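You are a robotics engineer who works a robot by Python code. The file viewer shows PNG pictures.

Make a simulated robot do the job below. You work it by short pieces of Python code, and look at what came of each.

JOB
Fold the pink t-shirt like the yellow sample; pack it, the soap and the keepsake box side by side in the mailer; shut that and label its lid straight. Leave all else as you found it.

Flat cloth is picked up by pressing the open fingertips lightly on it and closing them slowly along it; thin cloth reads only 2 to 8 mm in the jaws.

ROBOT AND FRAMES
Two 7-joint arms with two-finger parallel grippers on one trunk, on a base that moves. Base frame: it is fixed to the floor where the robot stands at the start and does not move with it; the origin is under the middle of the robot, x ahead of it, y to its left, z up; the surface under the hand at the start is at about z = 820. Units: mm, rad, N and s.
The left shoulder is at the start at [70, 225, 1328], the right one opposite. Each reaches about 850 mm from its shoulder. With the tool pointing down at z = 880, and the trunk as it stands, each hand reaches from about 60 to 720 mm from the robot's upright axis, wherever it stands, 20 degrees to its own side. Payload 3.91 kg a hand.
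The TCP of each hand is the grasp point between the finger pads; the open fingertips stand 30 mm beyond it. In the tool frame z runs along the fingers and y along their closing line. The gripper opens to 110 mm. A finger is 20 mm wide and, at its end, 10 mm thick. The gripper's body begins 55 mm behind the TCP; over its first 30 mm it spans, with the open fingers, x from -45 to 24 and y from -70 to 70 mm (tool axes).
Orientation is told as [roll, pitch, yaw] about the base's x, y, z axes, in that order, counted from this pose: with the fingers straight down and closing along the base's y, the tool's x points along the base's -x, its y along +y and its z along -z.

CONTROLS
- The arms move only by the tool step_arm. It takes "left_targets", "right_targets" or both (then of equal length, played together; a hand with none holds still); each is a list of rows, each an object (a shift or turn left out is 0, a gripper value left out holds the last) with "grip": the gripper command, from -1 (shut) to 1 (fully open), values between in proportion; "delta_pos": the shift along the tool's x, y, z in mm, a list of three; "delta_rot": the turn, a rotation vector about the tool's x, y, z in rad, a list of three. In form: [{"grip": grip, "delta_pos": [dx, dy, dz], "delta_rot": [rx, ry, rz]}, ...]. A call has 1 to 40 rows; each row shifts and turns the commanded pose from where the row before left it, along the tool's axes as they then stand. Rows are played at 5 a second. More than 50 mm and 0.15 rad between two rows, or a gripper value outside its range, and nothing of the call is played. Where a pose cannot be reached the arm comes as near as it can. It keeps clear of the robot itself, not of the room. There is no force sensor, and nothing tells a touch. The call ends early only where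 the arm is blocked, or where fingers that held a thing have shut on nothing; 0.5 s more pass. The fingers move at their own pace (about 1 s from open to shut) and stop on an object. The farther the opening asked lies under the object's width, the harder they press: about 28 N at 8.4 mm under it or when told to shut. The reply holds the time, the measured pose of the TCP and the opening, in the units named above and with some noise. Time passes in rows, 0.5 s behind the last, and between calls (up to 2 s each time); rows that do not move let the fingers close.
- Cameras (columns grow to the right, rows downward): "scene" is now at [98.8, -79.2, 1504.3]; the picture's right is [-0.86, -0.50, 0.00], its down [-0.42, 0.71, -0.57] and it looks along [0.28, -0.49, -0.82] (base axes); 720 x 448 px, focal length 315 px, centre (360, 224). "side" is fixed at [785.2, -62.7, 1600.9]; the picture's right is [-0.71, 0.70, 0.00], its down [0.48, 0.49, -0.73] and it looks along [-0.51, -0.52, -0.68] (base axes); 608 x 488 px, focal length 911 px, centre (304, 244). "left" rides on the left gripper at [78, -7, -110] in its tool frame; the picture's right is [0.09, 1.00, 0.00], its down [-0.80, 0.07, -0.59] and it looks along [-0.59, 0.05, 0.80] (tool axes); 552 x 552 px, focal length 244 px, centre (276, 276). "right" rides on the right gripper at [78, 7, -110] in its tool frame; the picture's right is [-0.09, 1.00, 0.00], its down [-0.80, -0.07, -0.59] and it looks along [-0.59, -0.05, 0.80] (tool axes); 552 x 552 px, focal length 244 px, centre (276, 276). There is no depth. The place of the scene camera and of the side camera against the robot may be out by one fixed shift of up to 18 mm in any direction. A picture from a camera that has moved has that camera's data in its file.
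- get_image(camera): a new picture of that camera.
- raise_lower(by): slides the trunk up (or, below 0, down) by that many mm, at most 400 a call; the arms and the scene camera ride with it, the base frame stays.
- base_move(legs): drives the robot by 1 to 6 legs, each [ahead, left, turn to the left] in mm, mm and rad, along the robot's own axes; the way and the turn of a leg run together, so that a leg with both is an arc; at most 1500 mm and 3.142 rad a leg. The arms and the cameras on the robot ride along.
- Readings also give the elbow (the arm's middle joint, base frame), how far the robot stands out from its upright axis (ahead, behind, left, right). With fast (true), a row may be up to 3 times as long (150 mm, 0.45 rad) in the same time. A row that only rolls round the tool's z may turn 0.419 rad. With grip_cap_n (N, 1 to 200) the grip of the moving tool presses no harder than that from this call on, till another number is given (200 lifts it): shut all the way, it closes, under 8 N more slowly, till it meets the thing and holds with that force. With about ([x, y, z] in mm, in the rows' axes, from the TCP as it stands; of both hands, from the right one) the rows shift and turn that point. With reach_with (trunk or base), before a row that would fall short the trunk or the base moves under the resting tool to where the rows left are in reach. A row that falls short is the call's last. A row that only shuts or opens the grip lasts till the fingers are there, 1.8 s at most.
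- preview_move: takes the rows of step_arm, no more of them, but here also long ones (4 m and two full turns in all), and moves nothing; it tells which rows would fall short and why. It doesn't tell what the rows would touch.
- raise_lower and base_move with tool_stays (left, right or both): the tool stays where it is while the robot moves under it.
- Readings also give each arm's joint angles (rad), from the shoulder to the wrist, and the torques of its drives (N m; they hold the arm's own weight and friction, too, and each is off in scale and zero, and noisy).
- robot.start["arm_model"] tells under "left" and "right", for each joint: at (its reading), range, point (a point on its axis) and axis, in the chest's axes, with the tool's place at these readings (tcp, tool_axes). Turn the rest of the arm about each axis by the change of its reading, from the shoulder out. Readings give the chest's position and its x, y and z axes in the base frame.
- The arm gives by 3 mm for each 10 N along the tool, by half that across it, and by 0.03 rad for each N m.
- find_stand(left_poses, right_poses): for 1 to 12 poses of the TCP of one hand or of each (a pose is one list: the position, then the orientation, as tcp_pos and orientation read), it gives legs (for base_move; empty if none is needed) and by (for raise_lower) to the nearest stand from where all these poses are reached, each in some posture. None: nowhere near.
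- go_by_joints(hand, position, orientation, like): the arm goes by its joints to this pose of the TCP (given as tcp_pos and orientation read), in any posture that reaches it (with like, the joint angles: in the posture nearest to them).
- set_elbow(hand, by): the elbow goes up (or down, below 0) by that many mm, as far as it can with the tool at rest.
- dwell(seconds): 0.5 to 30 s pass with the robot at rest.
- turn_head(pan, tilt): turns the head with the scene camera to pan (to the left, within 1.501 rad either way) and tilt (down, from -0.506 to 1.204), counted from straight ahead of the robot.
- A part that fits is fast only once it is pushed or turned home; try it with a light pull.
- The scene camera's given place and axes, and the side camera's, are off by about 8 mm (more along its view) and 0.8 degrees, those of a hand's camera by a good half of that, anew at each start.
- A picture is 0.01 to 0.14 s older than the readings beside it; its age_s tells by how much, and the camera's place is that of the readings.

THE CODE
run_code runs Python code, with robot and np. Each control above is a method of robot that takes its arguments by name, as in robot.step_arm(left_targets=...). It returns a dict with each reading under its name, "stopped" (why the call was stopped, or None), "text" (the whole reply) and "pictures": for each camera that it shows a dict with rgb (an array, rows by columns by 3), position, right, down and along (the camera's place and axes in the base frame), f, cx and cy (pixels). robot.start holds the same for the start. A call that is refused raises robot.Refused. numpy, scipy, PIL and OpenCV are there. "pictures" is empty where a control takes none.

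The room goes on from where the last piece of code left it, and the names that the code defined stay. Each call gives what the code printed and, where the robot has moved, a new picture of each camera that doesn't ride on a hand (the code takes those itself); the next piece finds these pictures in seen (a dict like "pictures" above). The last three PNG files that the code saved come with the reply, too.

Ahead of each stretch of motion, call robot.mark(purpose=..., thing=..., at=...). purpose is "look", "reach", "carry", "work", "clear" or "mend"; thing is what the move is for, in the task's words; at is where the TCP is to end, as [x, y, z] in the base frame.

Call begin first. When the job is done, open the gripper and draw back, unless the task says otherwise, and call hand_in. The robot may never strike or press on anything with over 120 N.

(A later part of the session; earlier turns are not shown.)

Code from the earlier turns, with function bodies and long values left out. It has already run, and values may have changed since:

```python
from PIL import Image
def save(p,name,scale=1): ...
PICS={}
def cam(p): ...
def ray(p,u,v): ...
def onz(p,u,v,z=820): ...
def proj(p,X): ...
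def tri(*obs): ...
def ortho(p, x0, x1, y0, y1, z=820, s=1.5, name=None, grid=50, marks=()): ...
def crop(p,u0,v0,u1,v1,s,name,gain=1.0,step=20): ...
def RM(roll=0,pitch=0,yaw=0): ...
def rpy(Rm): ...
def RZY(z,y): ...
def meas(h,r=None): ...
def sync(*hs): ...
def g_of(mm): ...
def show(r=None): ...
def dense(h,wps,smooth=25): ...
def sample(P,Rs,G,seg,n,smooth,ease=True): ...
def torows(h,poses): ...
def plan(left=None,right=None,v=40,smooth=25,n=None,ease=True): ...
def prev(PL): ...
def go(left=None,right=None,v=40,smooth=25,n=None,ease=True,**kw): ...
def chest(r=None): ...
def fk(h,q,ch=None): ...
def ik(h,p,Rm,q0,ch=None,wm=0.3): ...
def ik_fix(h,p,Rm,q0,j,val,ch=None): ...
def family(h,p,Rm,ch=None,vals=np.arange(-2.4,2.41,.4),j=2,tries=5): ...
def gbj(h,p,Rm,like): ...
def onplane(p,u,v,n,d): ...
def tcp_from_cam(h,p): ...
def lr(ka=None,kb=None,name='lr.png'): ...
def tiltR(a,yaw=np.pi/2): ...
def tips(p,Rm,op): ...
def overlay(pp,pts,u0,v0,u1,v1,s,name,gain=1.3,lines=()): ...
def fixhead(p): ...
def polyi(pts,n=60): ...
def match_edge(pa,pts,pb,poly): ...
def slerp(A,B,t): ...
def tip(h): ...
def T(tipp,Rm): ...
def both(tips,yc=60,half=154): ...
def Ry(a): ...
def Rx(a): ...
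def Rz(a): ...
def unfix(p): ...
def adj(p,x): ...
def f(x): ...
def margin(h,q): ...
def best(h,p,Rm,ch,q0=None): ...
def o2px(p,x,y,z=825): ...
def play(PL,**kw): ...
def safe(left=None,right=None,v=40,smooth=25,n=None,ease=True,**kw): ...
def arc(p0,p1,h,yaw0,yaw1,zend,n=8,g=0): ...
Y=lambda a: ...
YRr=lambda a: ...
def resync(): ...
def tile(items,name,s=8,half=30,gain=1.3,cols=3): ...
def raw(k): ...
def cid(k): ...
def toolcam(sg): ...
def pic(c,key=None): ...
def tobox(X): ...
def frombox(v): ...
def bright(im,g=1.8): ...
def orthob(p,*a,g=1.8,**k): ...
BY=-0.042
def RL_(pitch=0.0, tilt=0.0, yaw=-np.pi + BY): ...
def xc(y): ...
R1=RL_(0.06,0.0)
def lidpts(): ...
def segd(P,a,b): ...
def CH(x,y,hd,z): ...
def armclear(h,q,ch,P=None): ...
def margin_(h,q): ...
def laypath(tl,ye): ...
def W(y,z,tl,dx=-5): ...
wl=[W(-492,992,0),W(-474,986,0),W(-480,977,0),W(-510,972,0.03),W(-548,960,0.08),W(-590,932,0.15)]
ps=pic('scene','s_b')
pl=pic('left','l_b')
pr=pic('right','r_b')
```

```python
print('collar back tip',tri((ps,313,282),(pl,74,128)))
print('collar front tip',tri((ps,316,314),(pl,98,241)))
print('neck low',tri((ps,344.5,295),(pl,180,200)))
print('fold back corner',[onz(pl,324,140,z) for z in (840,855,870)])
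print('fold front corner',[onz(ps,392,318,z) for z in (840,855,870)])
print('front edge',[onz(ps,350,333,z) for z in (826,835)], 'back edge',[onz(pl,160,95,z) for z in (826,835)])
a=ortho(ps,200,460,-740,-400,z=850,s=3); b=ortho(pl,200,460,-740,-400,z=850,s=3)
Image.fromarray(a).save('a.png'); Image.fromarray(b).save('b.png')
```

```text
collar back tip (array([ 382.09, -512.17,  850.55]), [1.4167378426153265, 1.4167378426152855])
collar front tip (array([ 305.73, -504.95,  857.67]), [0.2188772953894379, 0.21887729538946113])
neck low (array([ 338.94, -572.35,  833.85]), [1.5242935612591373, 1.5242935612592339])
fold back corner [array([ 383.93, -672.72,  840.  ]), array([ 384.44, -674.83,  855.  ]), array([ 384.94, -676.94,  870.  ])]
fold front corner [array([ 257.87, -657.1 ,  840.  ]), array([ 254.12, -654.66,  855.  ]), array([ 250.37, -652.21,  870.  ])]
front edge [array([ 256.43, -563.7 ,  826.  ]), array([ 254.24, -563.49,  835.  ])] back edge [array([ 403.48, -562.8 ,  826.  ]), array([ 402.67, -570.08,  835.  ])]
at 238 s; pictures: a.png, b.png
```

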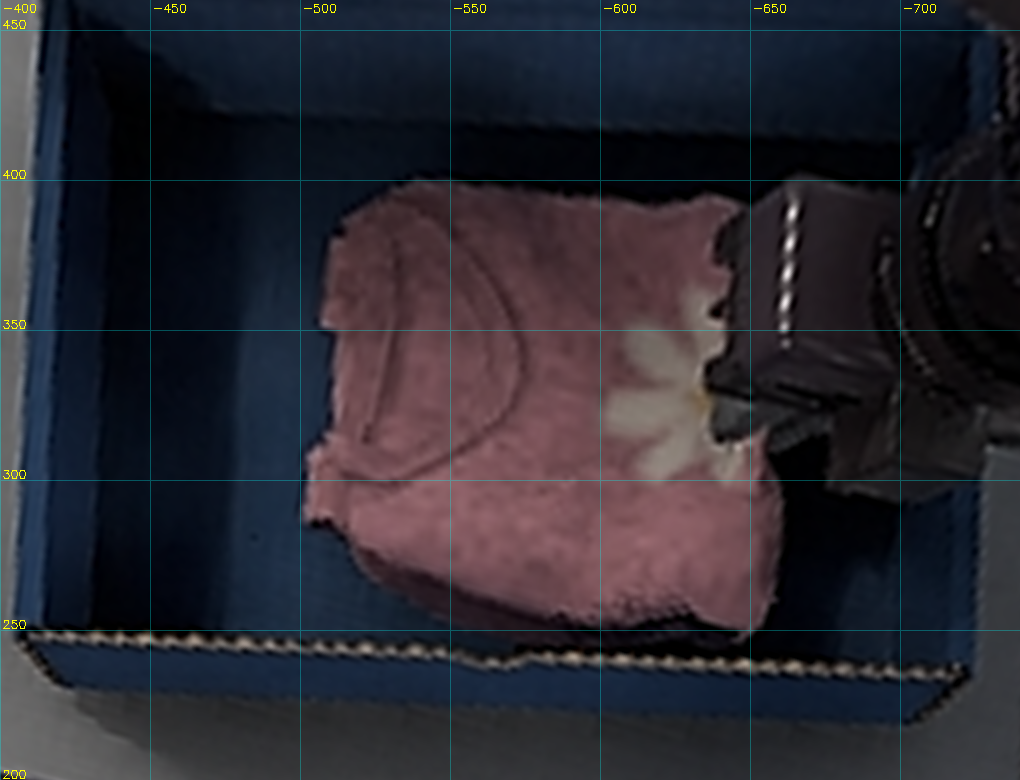

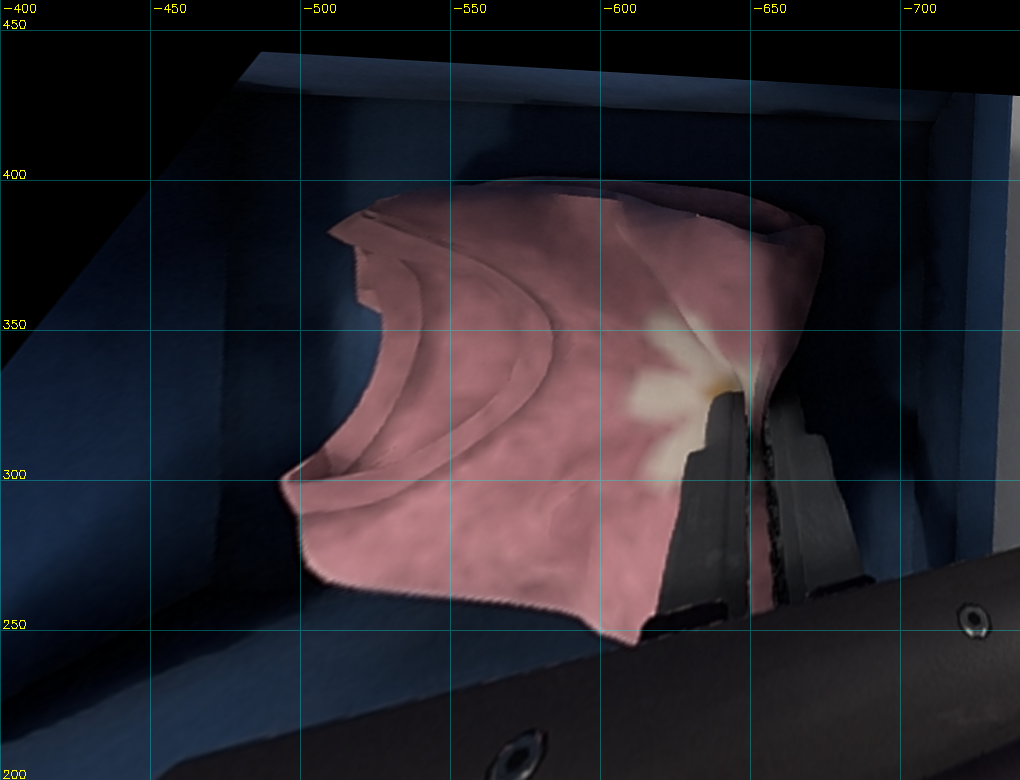

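```python
w1=W(-662,847,0.24,dx=1)
safe(left=[w1],n=3)
robot.mark(purpose='clear',thing='pink t-shirt',at=[322,-668,945])
Rm=w1[1]; p=w1[0]
go(left=[(None,None,28)],n=2)
safe(left=[(p-30*Rm[:,2],None,28),((322,-672,945),RL_(0.075,0.12),28)],v=22,smooth=10)
ps=pic('scene','s_b'); pd=pic('side','d_b'); pl=pic('left','l_b'); pr=pic('right','r_b')
crop(ps,220,160,480,380,4,'a.png',1.4,step=20)
crop(pl,20,40,460,340,3,'c.png',1.4,step=40);
```

```text
3 rows: every row is in reach
t 242.2 stopped None | base [-41.3, -513.7, -0.276] chest z 1337.5
left [ 323.8 -669.7  876.7] [-0.241, 0.072, 3.082] open 5.1 err [-0.2 -0.7  0.6] elbow [327.0, -491.0, 1293.0] q [1.45, -0.3, -2.2, 1.21, -1.22, 0.07, 0.22]
right [ 167.6 -802.3  964.9] [-0.004, 0.002, 2.908] open 41.5 err [ 0.1 -0.2  0.1] elbow [35.1, -1038.0, 1327.0] q [1.56, 1.11, -2.06, 2.38, -1.21, -0.36, -0.42]
t 248.1 stopped None | base [-41.3, -513.7, -0.276] chest z 1337.6
left [ 323.5 -670.3  876.2] [-0.244, 0.071, 3.082] open 28.2 err [-0.5 -1.3  0.1] elbow [326.0, -493.0, 1292.0] q [1.45, -0.31, -2.2, 1.2, -1.23, 0.07, 0.21]
right [ 167.2 -802.6  964.7] [-0.005, 0.002, 2.908] open 41.5 err [-0.3 -0.5 -0.1] elbow [35.1, -1038.0, 1327.0] q [1.56, 1.11, -2.06, 2.38, -1.21, -0.36, -0.42]
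5 rows: every row is in reach
t 250.3 stopped None | base [-41.3, -513.7, -0.276] chest z 1337.6
left [ 320.4 -671.6  944.6] [-0.124, 0.073, 3.089] open 28.2 err [-1.6  0.4 -0.4] elbow [355.0, -452.0, 1337.0] q [1.6, -0.14, -2.04, 1.5, -1.24, 0.02, 0.3]
right [ 167.2 -802.6  964.7] [-0.005, 0.002, 2.908] open 41.5 err [-0.3 -0.5 -0.1] elbow [35.1, -1038.0, 1327.0] q [1.56, 1.11, -2.06, 2.38, -1.21, -0.36, -0.42]
at 250 s; pictures: scene, side, a.png, c.png
```

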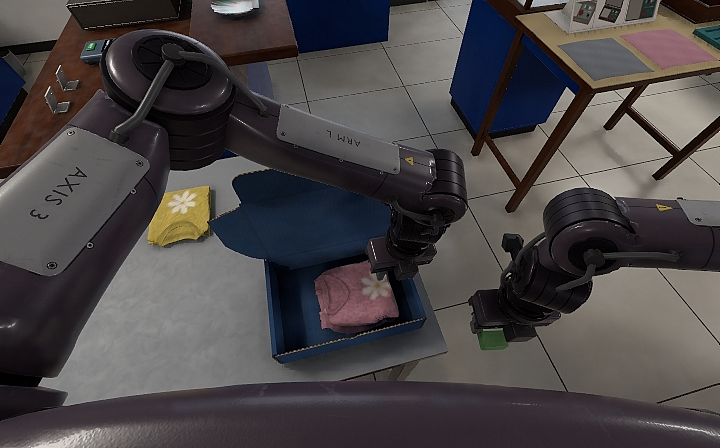

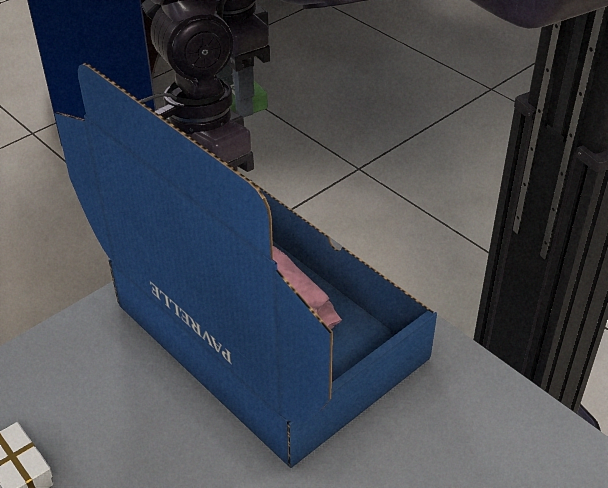

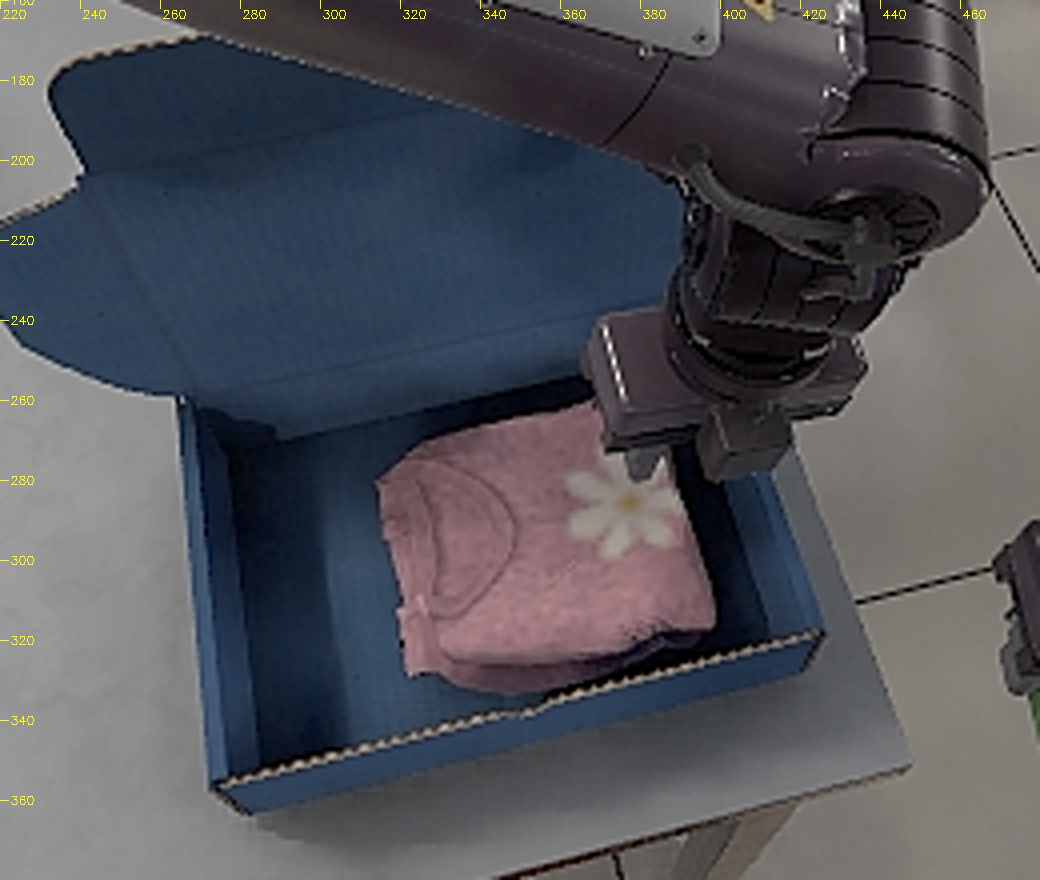

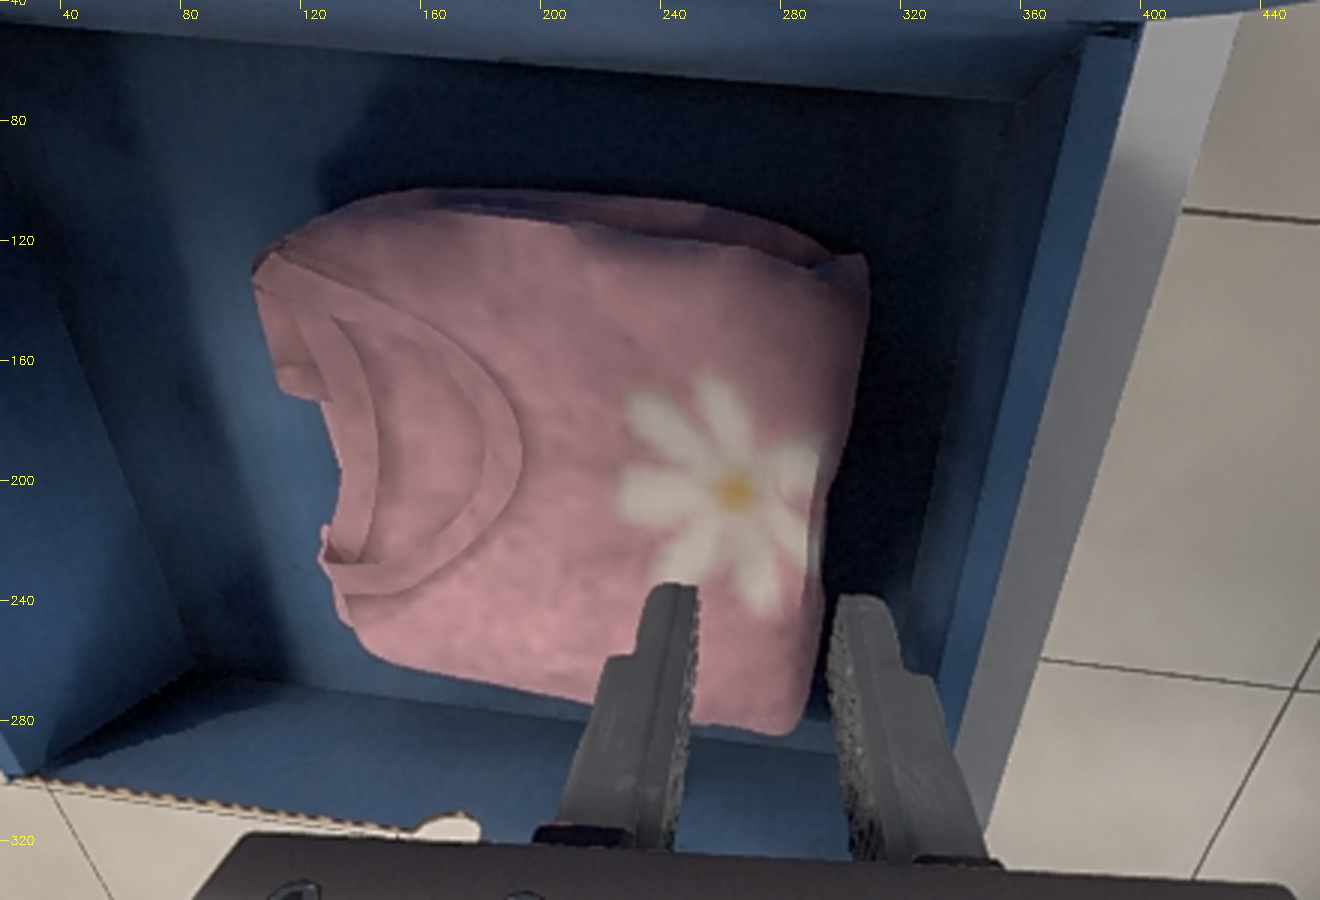

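```python
print('flower',tri((ps,377.3,285.5),(pl,265.5,204)))
print('neck low',tri((ps,348.8,294),(pl,194,192)))
print('collar back tip',tri((ps,315,281),(pl,105,133)))
print('collar front tip',tri((ps,325,312),(pl,127,226)))
print('front shoulder',tri((ps,333,325),(pl,146,258)))
print('fold front',tri((ps,398,316),(pl,284,283)))
a=ortho(ps,220,440,-720,-480,z=848,s=3); b=ortho(pl,220,440,-720,-480,z=848,s=3)
Image.fromarray(np.hstack([a,b])).save('a.png')
c=ortho(ps,560,780,-330,-90,z=833,s=3); Image.fromarray(c).save('b.png')
crop(pd,250,220,400,360,6,'c.png',1.4,step=10);
```

```text
flower (array([ 333.36, -649.86,  843.32]), [1.5023001544366903, 1.5023001544367134])
neck low (array([ 336.53, -582.76,  833.7 ]), [0.1477073483822857, 0.14770734838240585])
collar back tip (array([ 382.53, -517.71,  844.14]), [1.0725583418356222, 1.0725583418356197])
collar front tip (array([ 305.9 , -522.83,  854.81]), [1.232725271985146, 1.2327252719851638])
front shoulder (array([ 274.09, -533.22,  855.93]), [0.4605164105425829, 0.46051641054267534])
fold front (array([ 255.27, -670.45,  848.31]), [1.7801045368812105, 1.7801045368814412])
at 250 s; pictures: a.png, b.png, c.png
```

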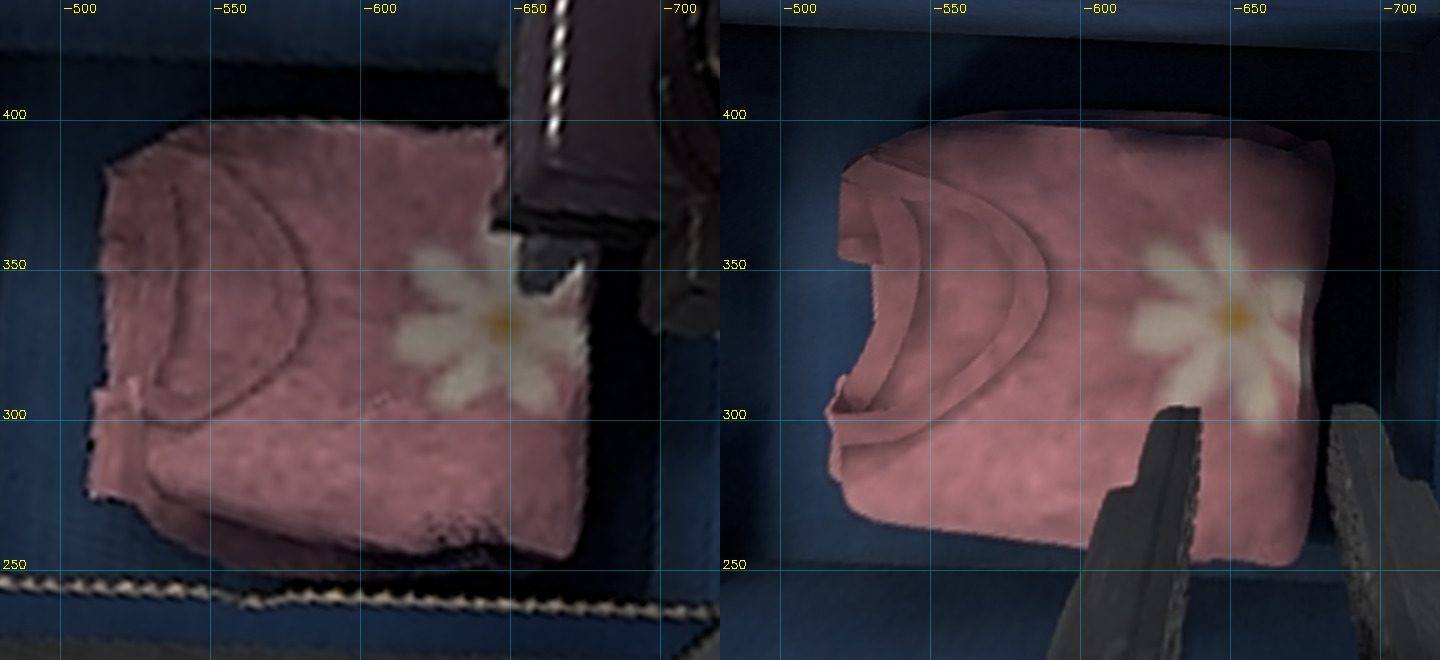

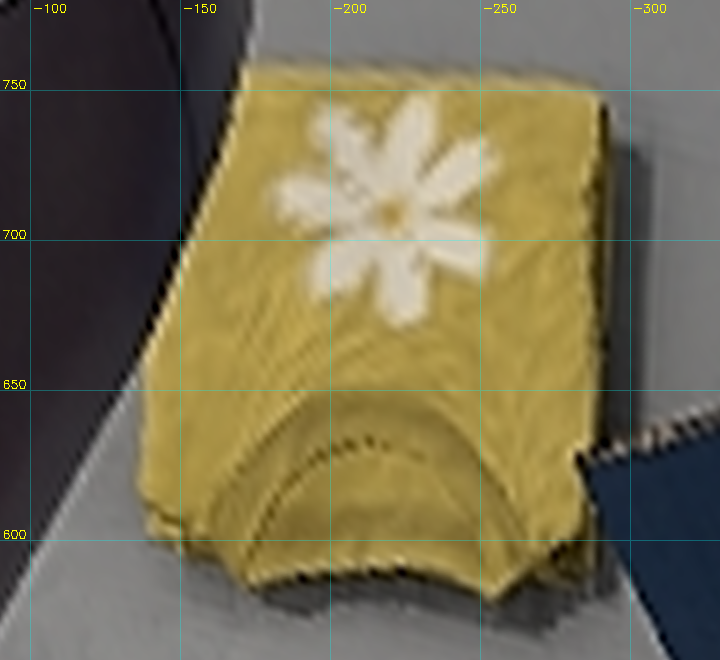

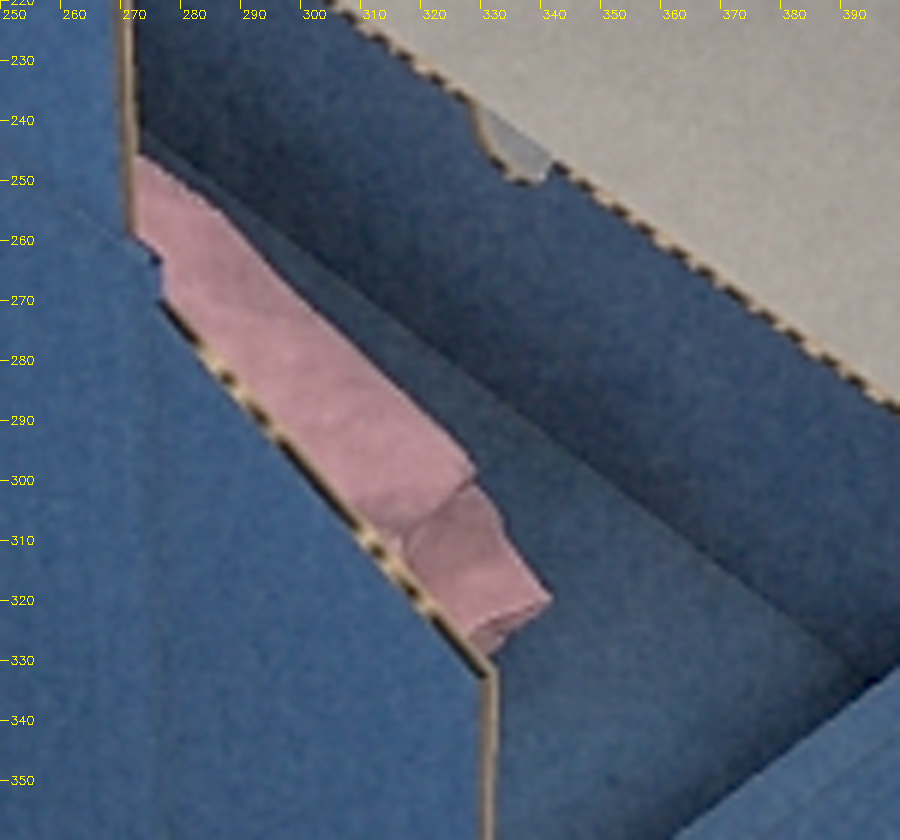

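```python
print([np.round(onplane(pd,u,v,(1,0,0),x)) for (u,v,x) in [(273,246,262),(287,255,264),(310,281,270),(329,298,274)]])
PICS['pre_s']=ps; PICS['pre_d']=pd
Rp=RM(yaw=-np.pi/2+BY)
robot.mark(purpose='work',thing='pink t-shirt',at=[327,-612,862])
safe(left=[((327,-618,945),RM(yaw=-np.pi/2+BY-0.25),100),((327,-612,915),Rp,100)],v=45)
safe(left=[((327,-612,862),Rp,100)],n=4)
ps=pic('scene','s_c'); pd=pic('side','d_c'); pl=pic('left','l_c')
crop(ps,220,160,480,380,4,'a.png',1.4,step=20)
crop(pl,60,40,500,340,3,'c.png',1.4,step=40);
```

```text
[array([ 262., -633.,  862.]), array([ 264., -607.,  867.]), array([ 270., -564.,  860.]), array([ 274., -530.,  861.])]
14 rows: every row is in reach
t 254.0 stopped None | base [-41.3, -513.7, -0.276] chest z 1338.7
left [ 326.  -612.   915.2] [0.0, 0.003, -1.614] open 98.3 err [-1.   0.   0.2] elbow [380.0, -347.0, 1275.0] q [1.38, 0.23, -1.88, 1.68, -1.24, -0.23, 1.68]
right [ 167.2 -802.5  964.7] [-0.004, 0.002, 2.908] open 41.5 err [-0.3 -0.4 -0.1] elbow [35.0, -1039.0, 1328.0] q [1.56, 1.11, -2.06, 2.37, -1.2, -0.36, -0.42]
4 rows: every row is in reach
t 255.2 stopped None | base [-41.3, -513.7, -0.276] chest z 1338.8
left [ 326.2 -612.5  863.6] [-0.002, 0.003, -1.614] open 98.3 err [-0.8 -0.5  1.6] elbow [372.0, -354.0, 1247.0] q [1.28, 0.19, -1.94, 1.55, -1.14, -0.28, 1.58]
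right [ 167.  -802.4  964.9] [-0.004, 0.002, 2.908] open 41.5 err [-0.5 -0.3  0.1] elbow [35.0, -1038.0, 1328.0] q [1.56, 1.11, -2.06, 2.37, -1.2, -0.36, -0.42]
at 255 s; pictures: scene, side, a.png, c.png
```

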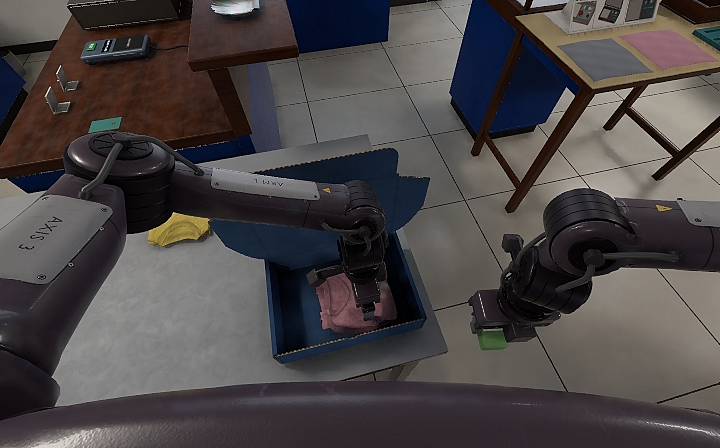

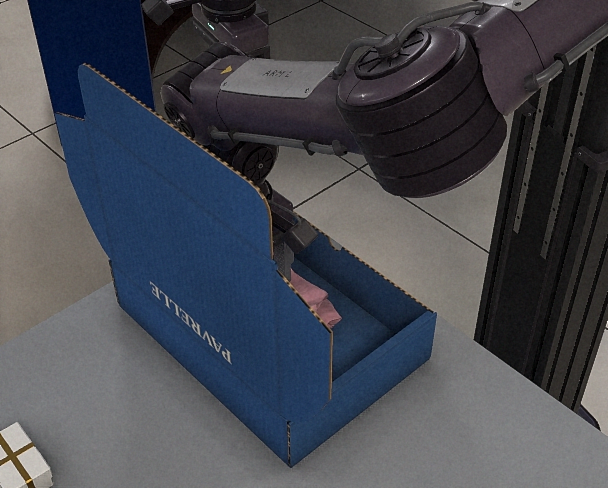

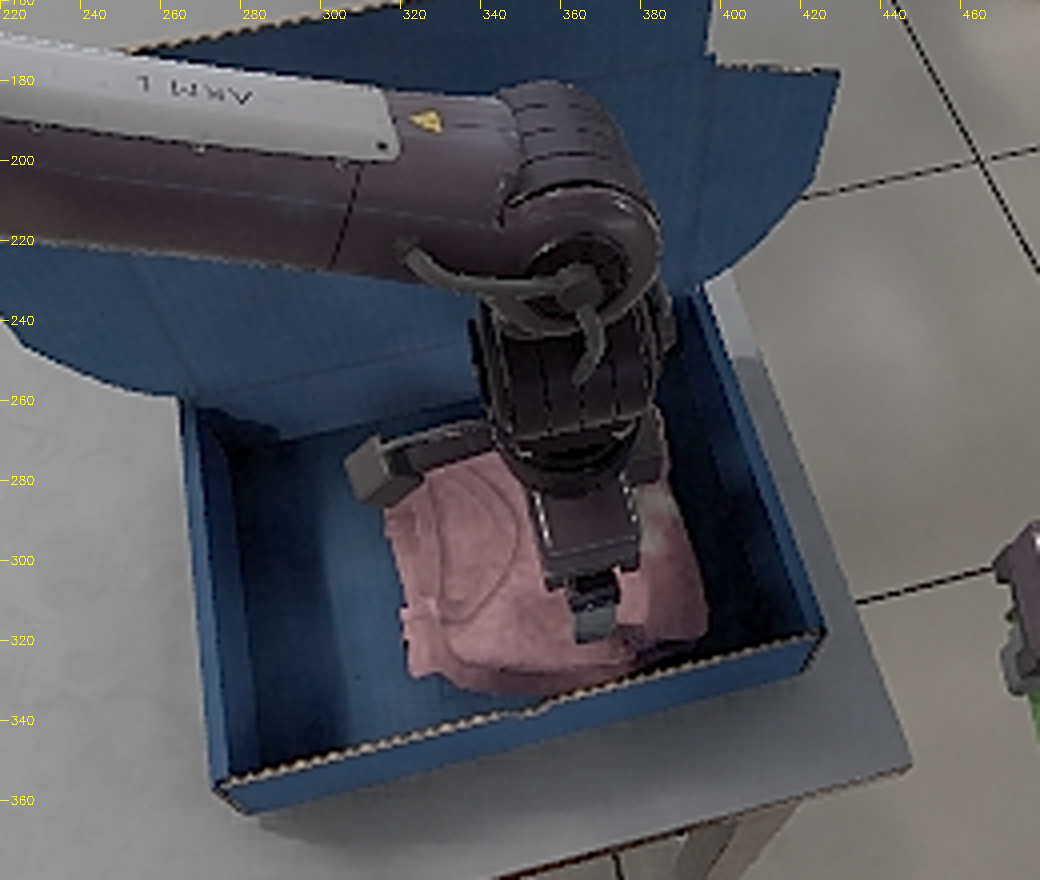

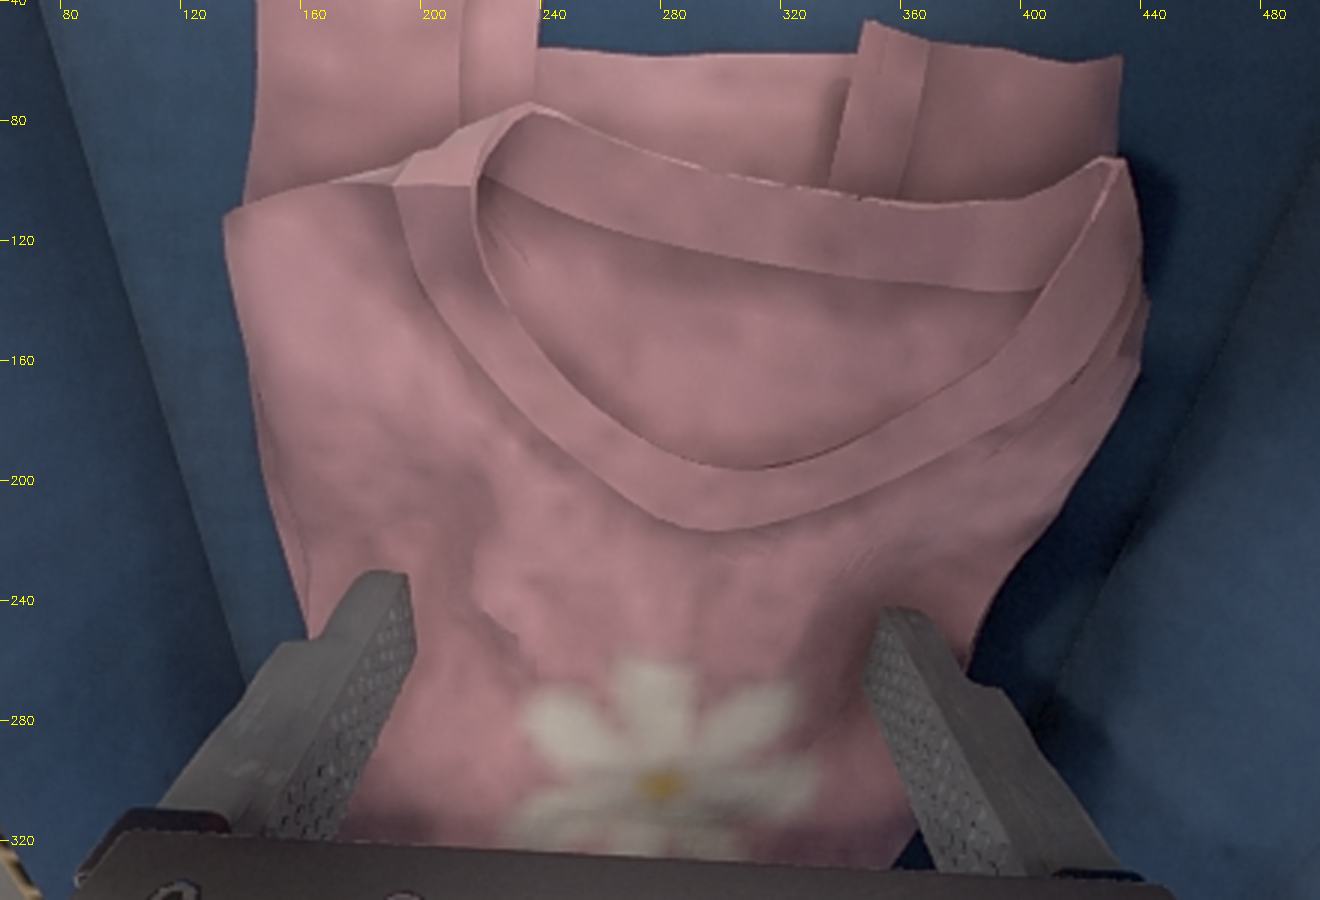

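```python
robot.mark(purpose='clear',thing='pink t-shirt',at=[322,-590,965])
safe(left=[((326,-612,925),Rp,100),((322,-590,965),Rp,100)],v=35)
ps=pic('scene','s_c'); pd=pic('side','d_c'); pl=pic('left','l_c')
Image.fromarray(np.hstack([crop(PICS['pre_s'],300,240,420,345,6,None,1.4,step=10),crop(ps,300,240,420,345,6,None,1.4,step=10)])).save('a.png')
Image.fromarray(np.hstack([crop(PICS['pre_d'],260,220,360,340,6,None,1.4,step=10),crop(pd,260,220,360,340,6,None,1.4,step=10)])).save('b.png')
crop(pl,60,40,500,340,3,'c.png',1.4,step=40);
```

```text
5 rows: every row is in reach
t 256.8 stopped None | base [-41.3, -513.7, -0.276] chest z 1343.6
left [ 321.5 -590.4  965.4] [0.0, 0.003, -1.614] open 98.3 err [-0.5 -0.4  0.4] elbow [388.0, -326.0, 1320.0] q [1.51, 0.3, -1.89, 1.85, -1.26, -0.15, 1.77]
right [ 167.5 -802.9  964.5] [-0.004, 0.002, 2.908] open 41.5 err [ 0.  -0.8 -0.3] elbow [36.0, -1038.0, 1331.0] q [1.55, 1.11, -2.07, 2.36, -1.19, -0.37, -0.43]
at 257 s; pictures: scene, side, a.png, b.png, c.png
```

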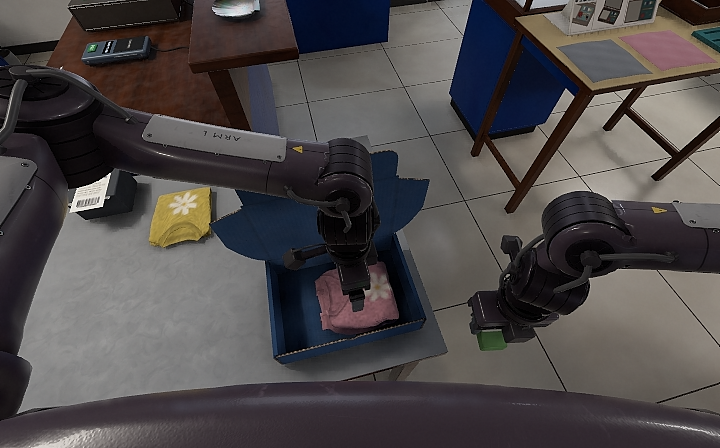

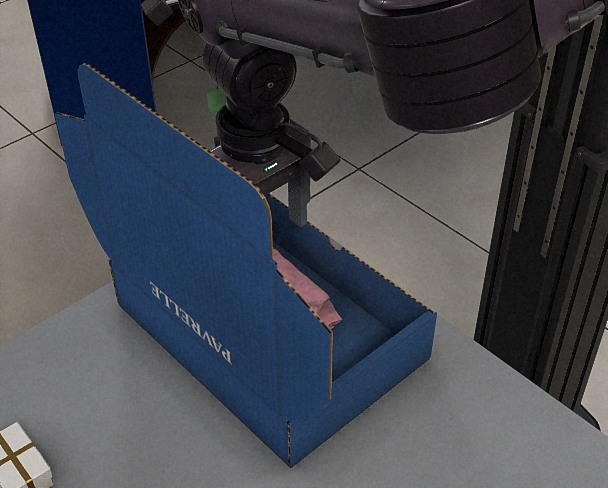

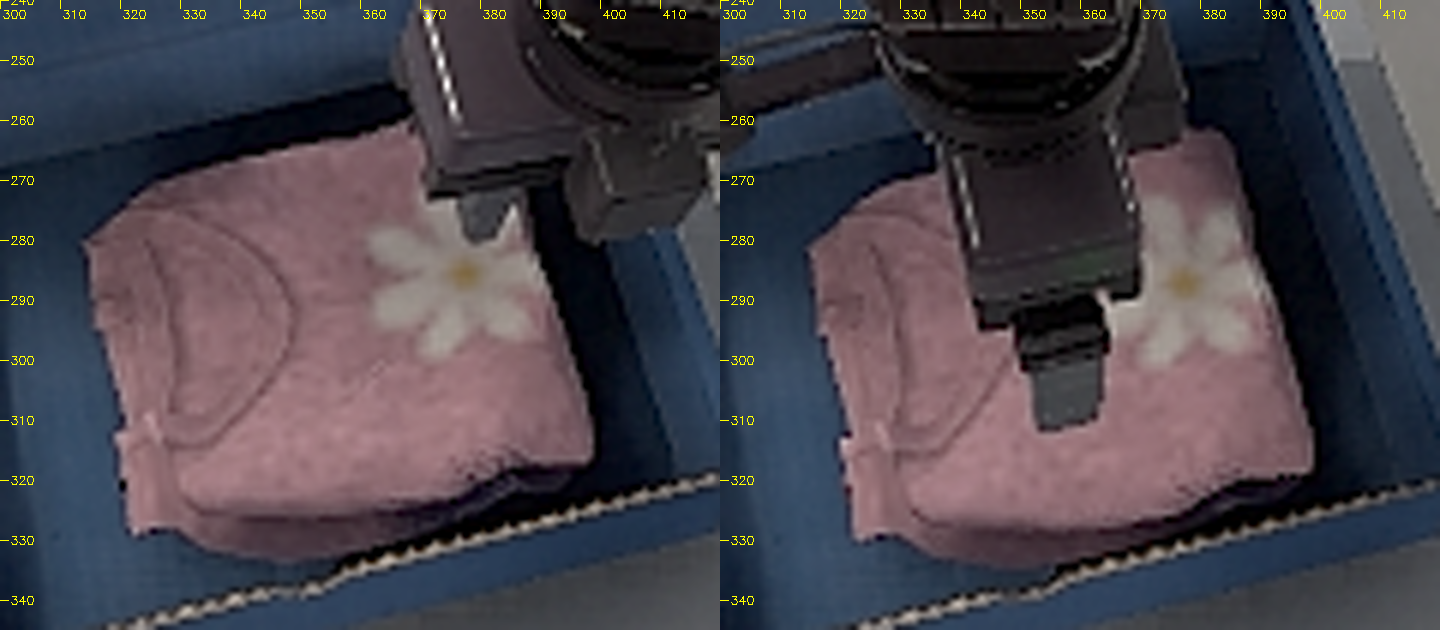

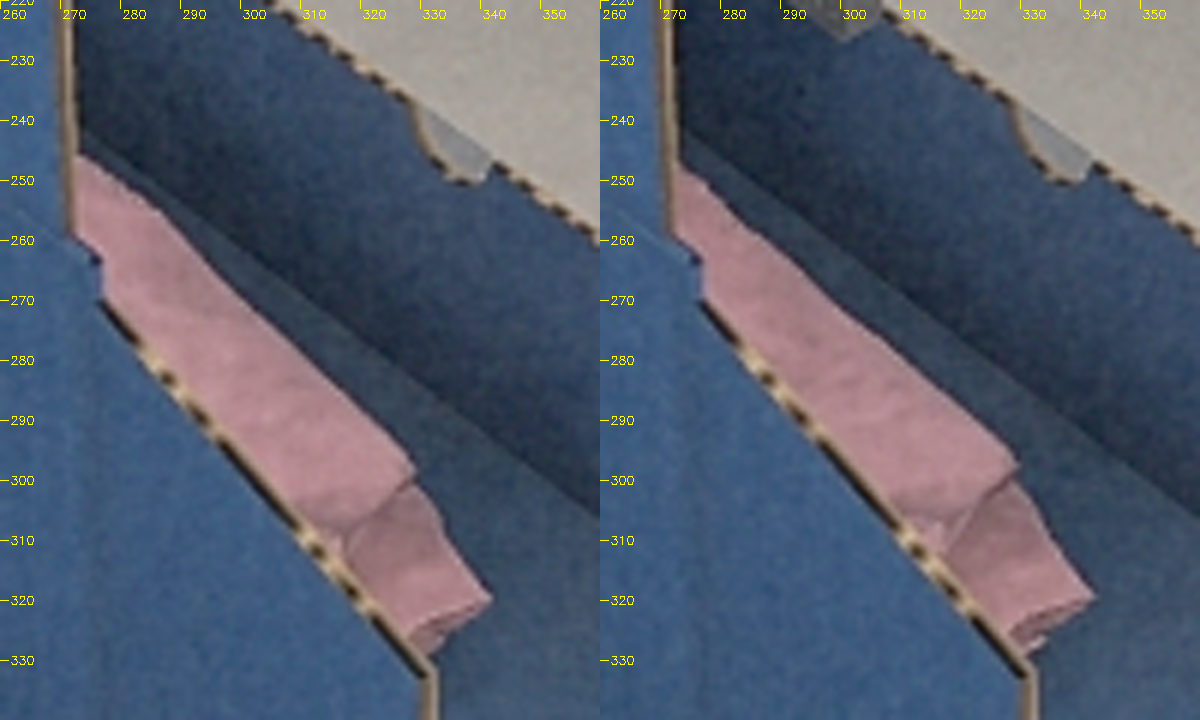

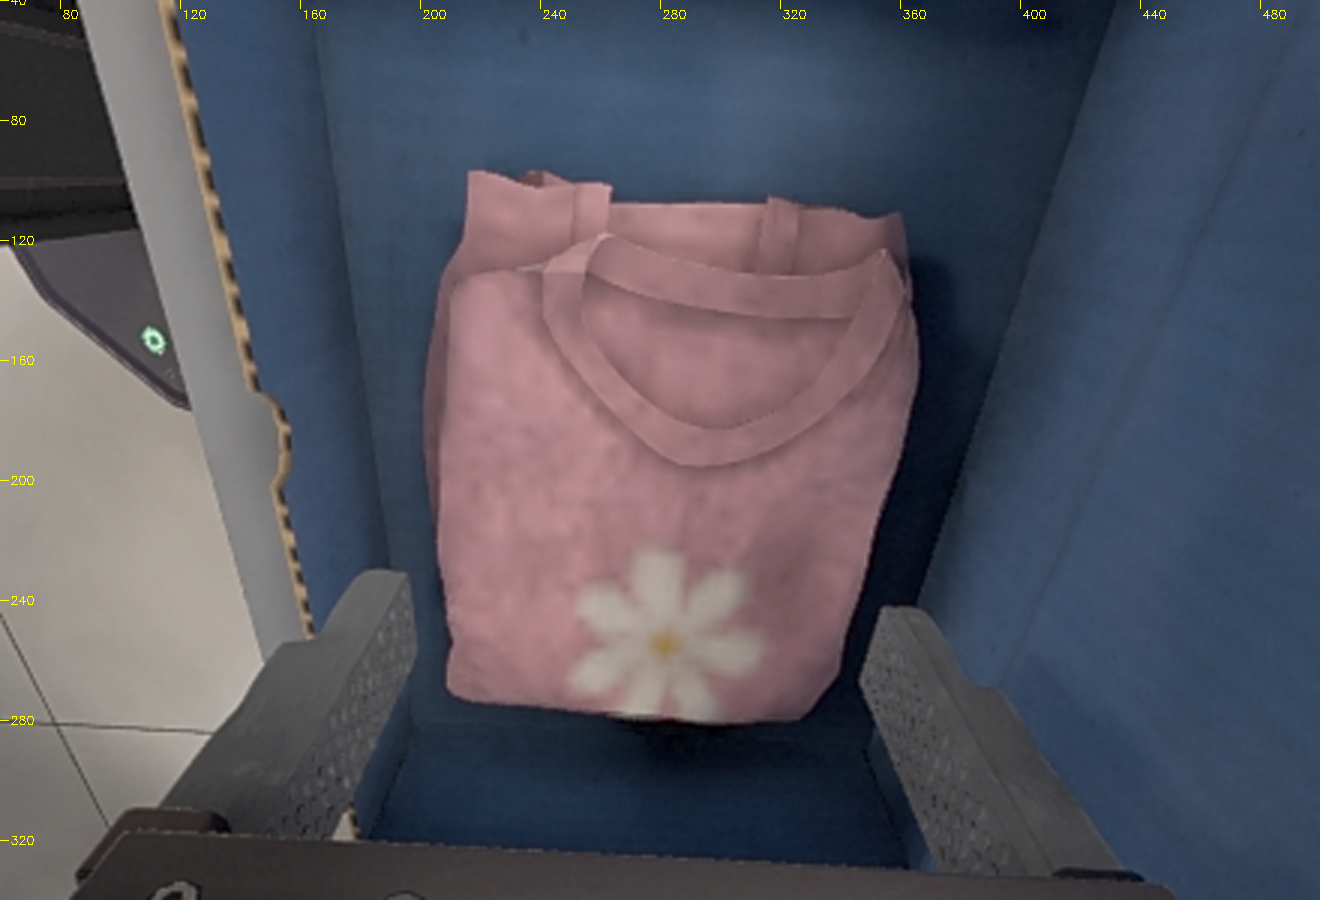

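```python
pl0=PICS['l_b']
print('flower',tri((ps,377.3,287.3),(pl,281.7,254.5)))
print('fold back corner',tri((ps,384,263),(pl,334,272)))
print('fold front corner',tri((ps,398,317),(pl,210,271)))
print('front shoulder',tri((ps,333,326),(pl,212,136),(pd,329.5,298)))
print('hem front',tri((ps,322,329),(pl,217,97),(pd,342.5,319.5)))
print('collar back',tri((ps,319,278),(pl,355,124)))
print('hem back',tri((ps,315,282),(pl,360,112)))
a=ortho(ps,220,440,-720,-480,z=845,s=3); b=ortho(pl,220,440,-720,-480,z=845,s=3)
Image.fromarray(np.hstack([a,b])).save('a.png')
for z in (840,850,860,870):
    print(z,'front edge',[np.round(onz(pl,u,v,z)[:2]).tolist() for u,v in [(206,200),(208,240)]],[np.round(onz(pd,u,v,z)[:2]).tolist() for u,v in [(274,249),(290,263),(310,281)]])
```

```text
flower (array([ 330.69, -646.88,  847.82]), [0.04606957836627088, 0.04606957836617619])
fold back corner (array([ 397.48, -686.25,  820.23]), [2.2462487948909122, 2.2462487948909473])
fold front corner (array([ 253.42, -666.97,  854.41]), [0.648360169459282, 0.6483601694592458])
front shoulder (array([ 272.03, -533.6 ,  858.3 ]), [1.4481737533714256, 2.8583262821991617, 1.9508396460205442])
hem front (array([ 275.94, -509.62,  844.52]), [1.6026565398969552, 2.6901350887500217, 1.9866532231469403])
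collar back (array([ 376.04, -525.68,  874.47]), [2.205693984937732, 2.205693984937756])
hem back (array([ 385.24, -516.85,  842.75]), [1.2082419251815315, 1.208241925181552])
840 front edge [[255.0, -593.0], [252.0, -636.0]] [[249.0, -646.0], [252.0, -615.0], [256.0, -578.0]]
850 front edge [[258.0, -589.0], [255.0, -631.0]] [[256.0, -638.0], [259.0, -608.0], [263.0, -571.0]]
860 front edge [[261.0, -586.0], [257.0, -625.0]] [[263.0, -630.0], [266.0, -601.0], [270.0, -564.0]]
870 front edge [[264.0, -582.0], [260.0, -620.0]] [[270.0, -623.0], [273.0, -593.0], [277.0, -557.0]]
at 257 s; pictures: a.png
```

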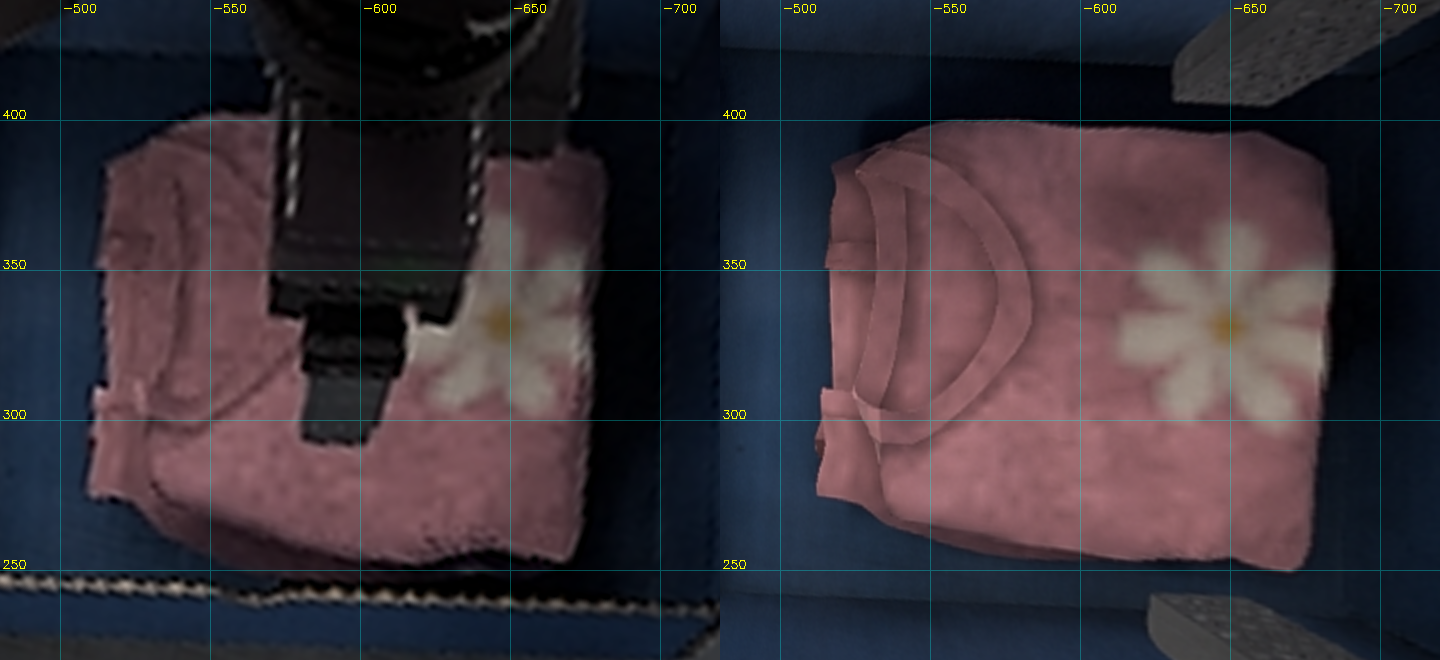

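```python
Rs_=RM(yaw=-np.pi+BY)
# soap orientation in hand
pr=pic('right','r_c')
pR,RR=meas('right')
top=[onz(pr,u,v,pR[2]-857+844.5) for u,v in [(238,222),(302,217),(306,302),(248,305)]]
print(np.round([RR.T@(t-pR) for t in top],1))
crop(pr,200,180,340,320,6,'a.png',1.2,step=10)
wl=[((322,-520,985),Rp,100),((318,-400,1000),Rp,60),((315,-275,1010),Rp,30)]
wr=[((220,-740,968),RM(yaw=-np.pi-0.15),None),((270,-600,960),Rs_,None),((288,-470,925),Rs_,None)]
prev(plan(left=wl,right=wr))
prev(plan(left=wl+[(None,None,None)],right=wr+[((288,-470,860),Rs_,None)]))
```

```text
[[ 27.6 -15.6  12.6]
 [ 27.3  18.5  12.5]
 [-33.3  19.4  12.4]
 [-32.4 -19.9  12.5]]
12 rows: every row is in reach
13 rows: every row is in reach
at 257 s; pictures: scene, side, a.png
```

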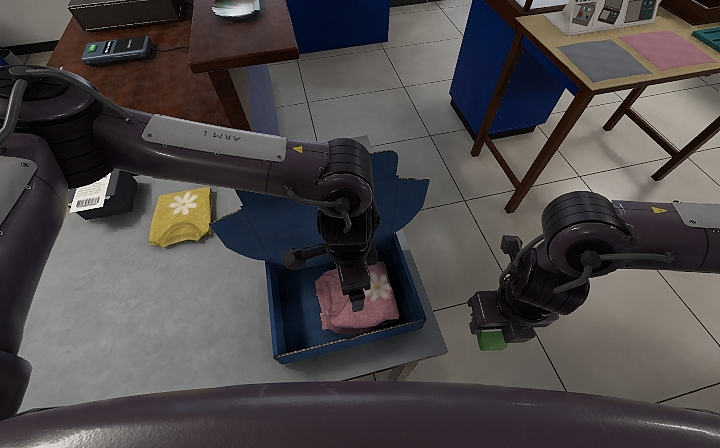

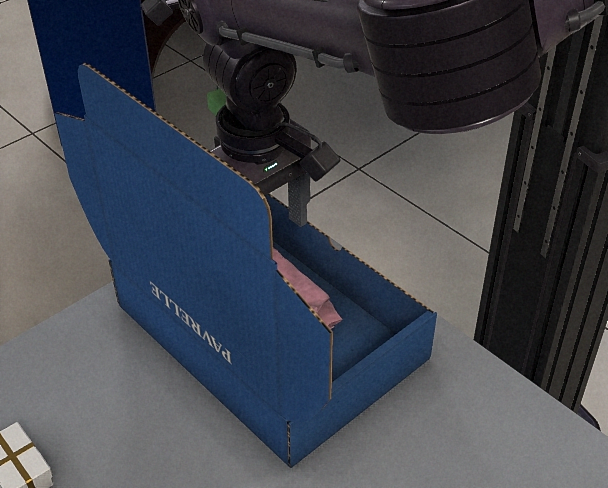

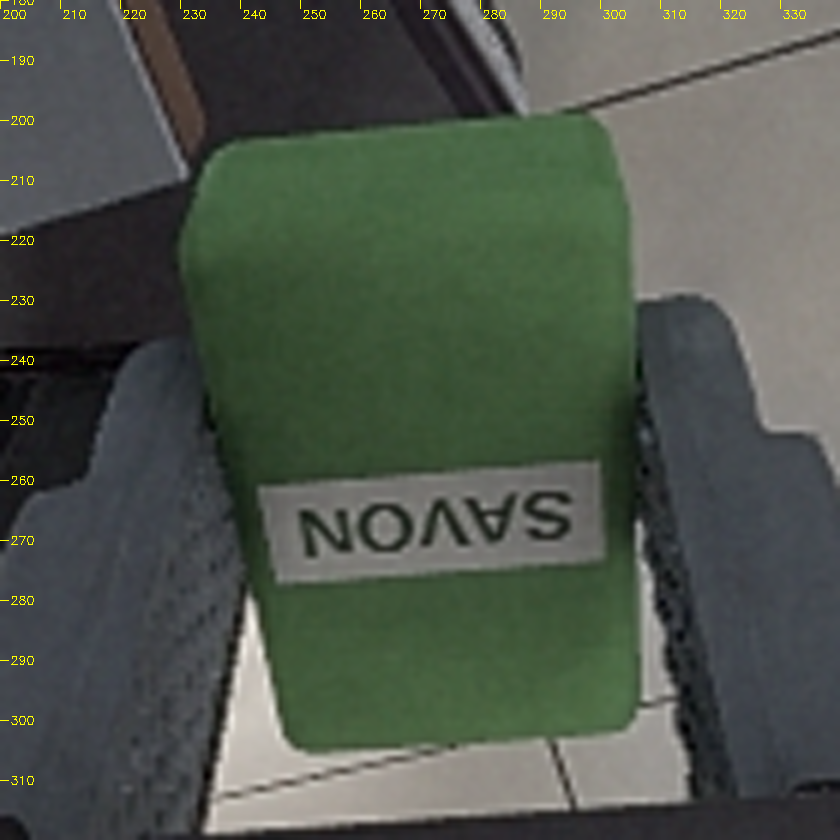

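```python
robot.mark(purpose='work',thing='pink t-shirt',at=[332,-552,861])
safe(left=[((331,-556,920),Rp,94),((332,-552,890),Rp,94),((332,-552,861),Rp,94)],v=28,smooth=12)
robot.mark(purpose='carry',thing='soap',at=[289,-469,860])
wl=[((331,-550,950),Rp,94),((322,-470,990),Rp,90),((318,-370,1000),Rp,50),((315,-275,1010),Rp,20)]
wr=[((185,-785,966),RM(yaw=-np.pi-0.2),None),((235,-700,966),RM(yaw=-np.pi-0.12),None),((278,-560,960),Rs_,None),((289,-469,935),Rs_,None)]
safe(left=wl,right=wr,v=38)
ps=pic('scene','s_c'); pd=pic('side','d_c'); pr=pic('right','r_c')
crop(ps,220,160,480,380,4,'a.png',1.4,step=20)
crop(pr,60,40,500,340,3,'c.png',1.4,step=40);
```

```text
6 rows: every row is in reach
t 258.8 stopped None | base [-41.3, -513.7, -0.276] chest z 1343.1
left [ 331.5 -552.3  862.5] [-0.002, 0.002, -1.616] open 93.2 err [-0.5 -0.3  1.5] elbow [380.0, -306.0, 1270.0] q [1.34, 0.35, -2.05, 1.71, -1.04, -0.28, 1.56]
right [ 167.1 -802.5  964.6] [-0.004, 0.002, 2.908] open 41.5 err [-0.4 -0.4 -0.2] elbow [35.0, -1038.0, 1330.0] q [1.55, 1.11, -2.07, 2.36, -1.19, -0.37, -0.43]
14 rows: every row is in reach
t 262.9 stopped None | base [-41.3, -513.7, -0.276] chest z 1343.1
left [ 313.8 -275.5 1010.1] [0.0, 0.0, -1.616] open 19.7 err [-1.2 -0.5  0.1] elbow [183.0, -28.0, 1337.0] q [1.68, 1.59, -1.98, 2.4, -1.36, -0.23, 1.02]
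right [ 288.5 -469.3  935.2] [0.0, 0.005, 3.094] open 41.5 err [-0.5 -0.3  0.2] elbow [260.0, -742.0, 1289.0] q [1.4, -0.23, -1.91, 1.52, -1.26, -0.15, -0.05]
at 263 s; pictures: scene, side, a.png, c.png
```

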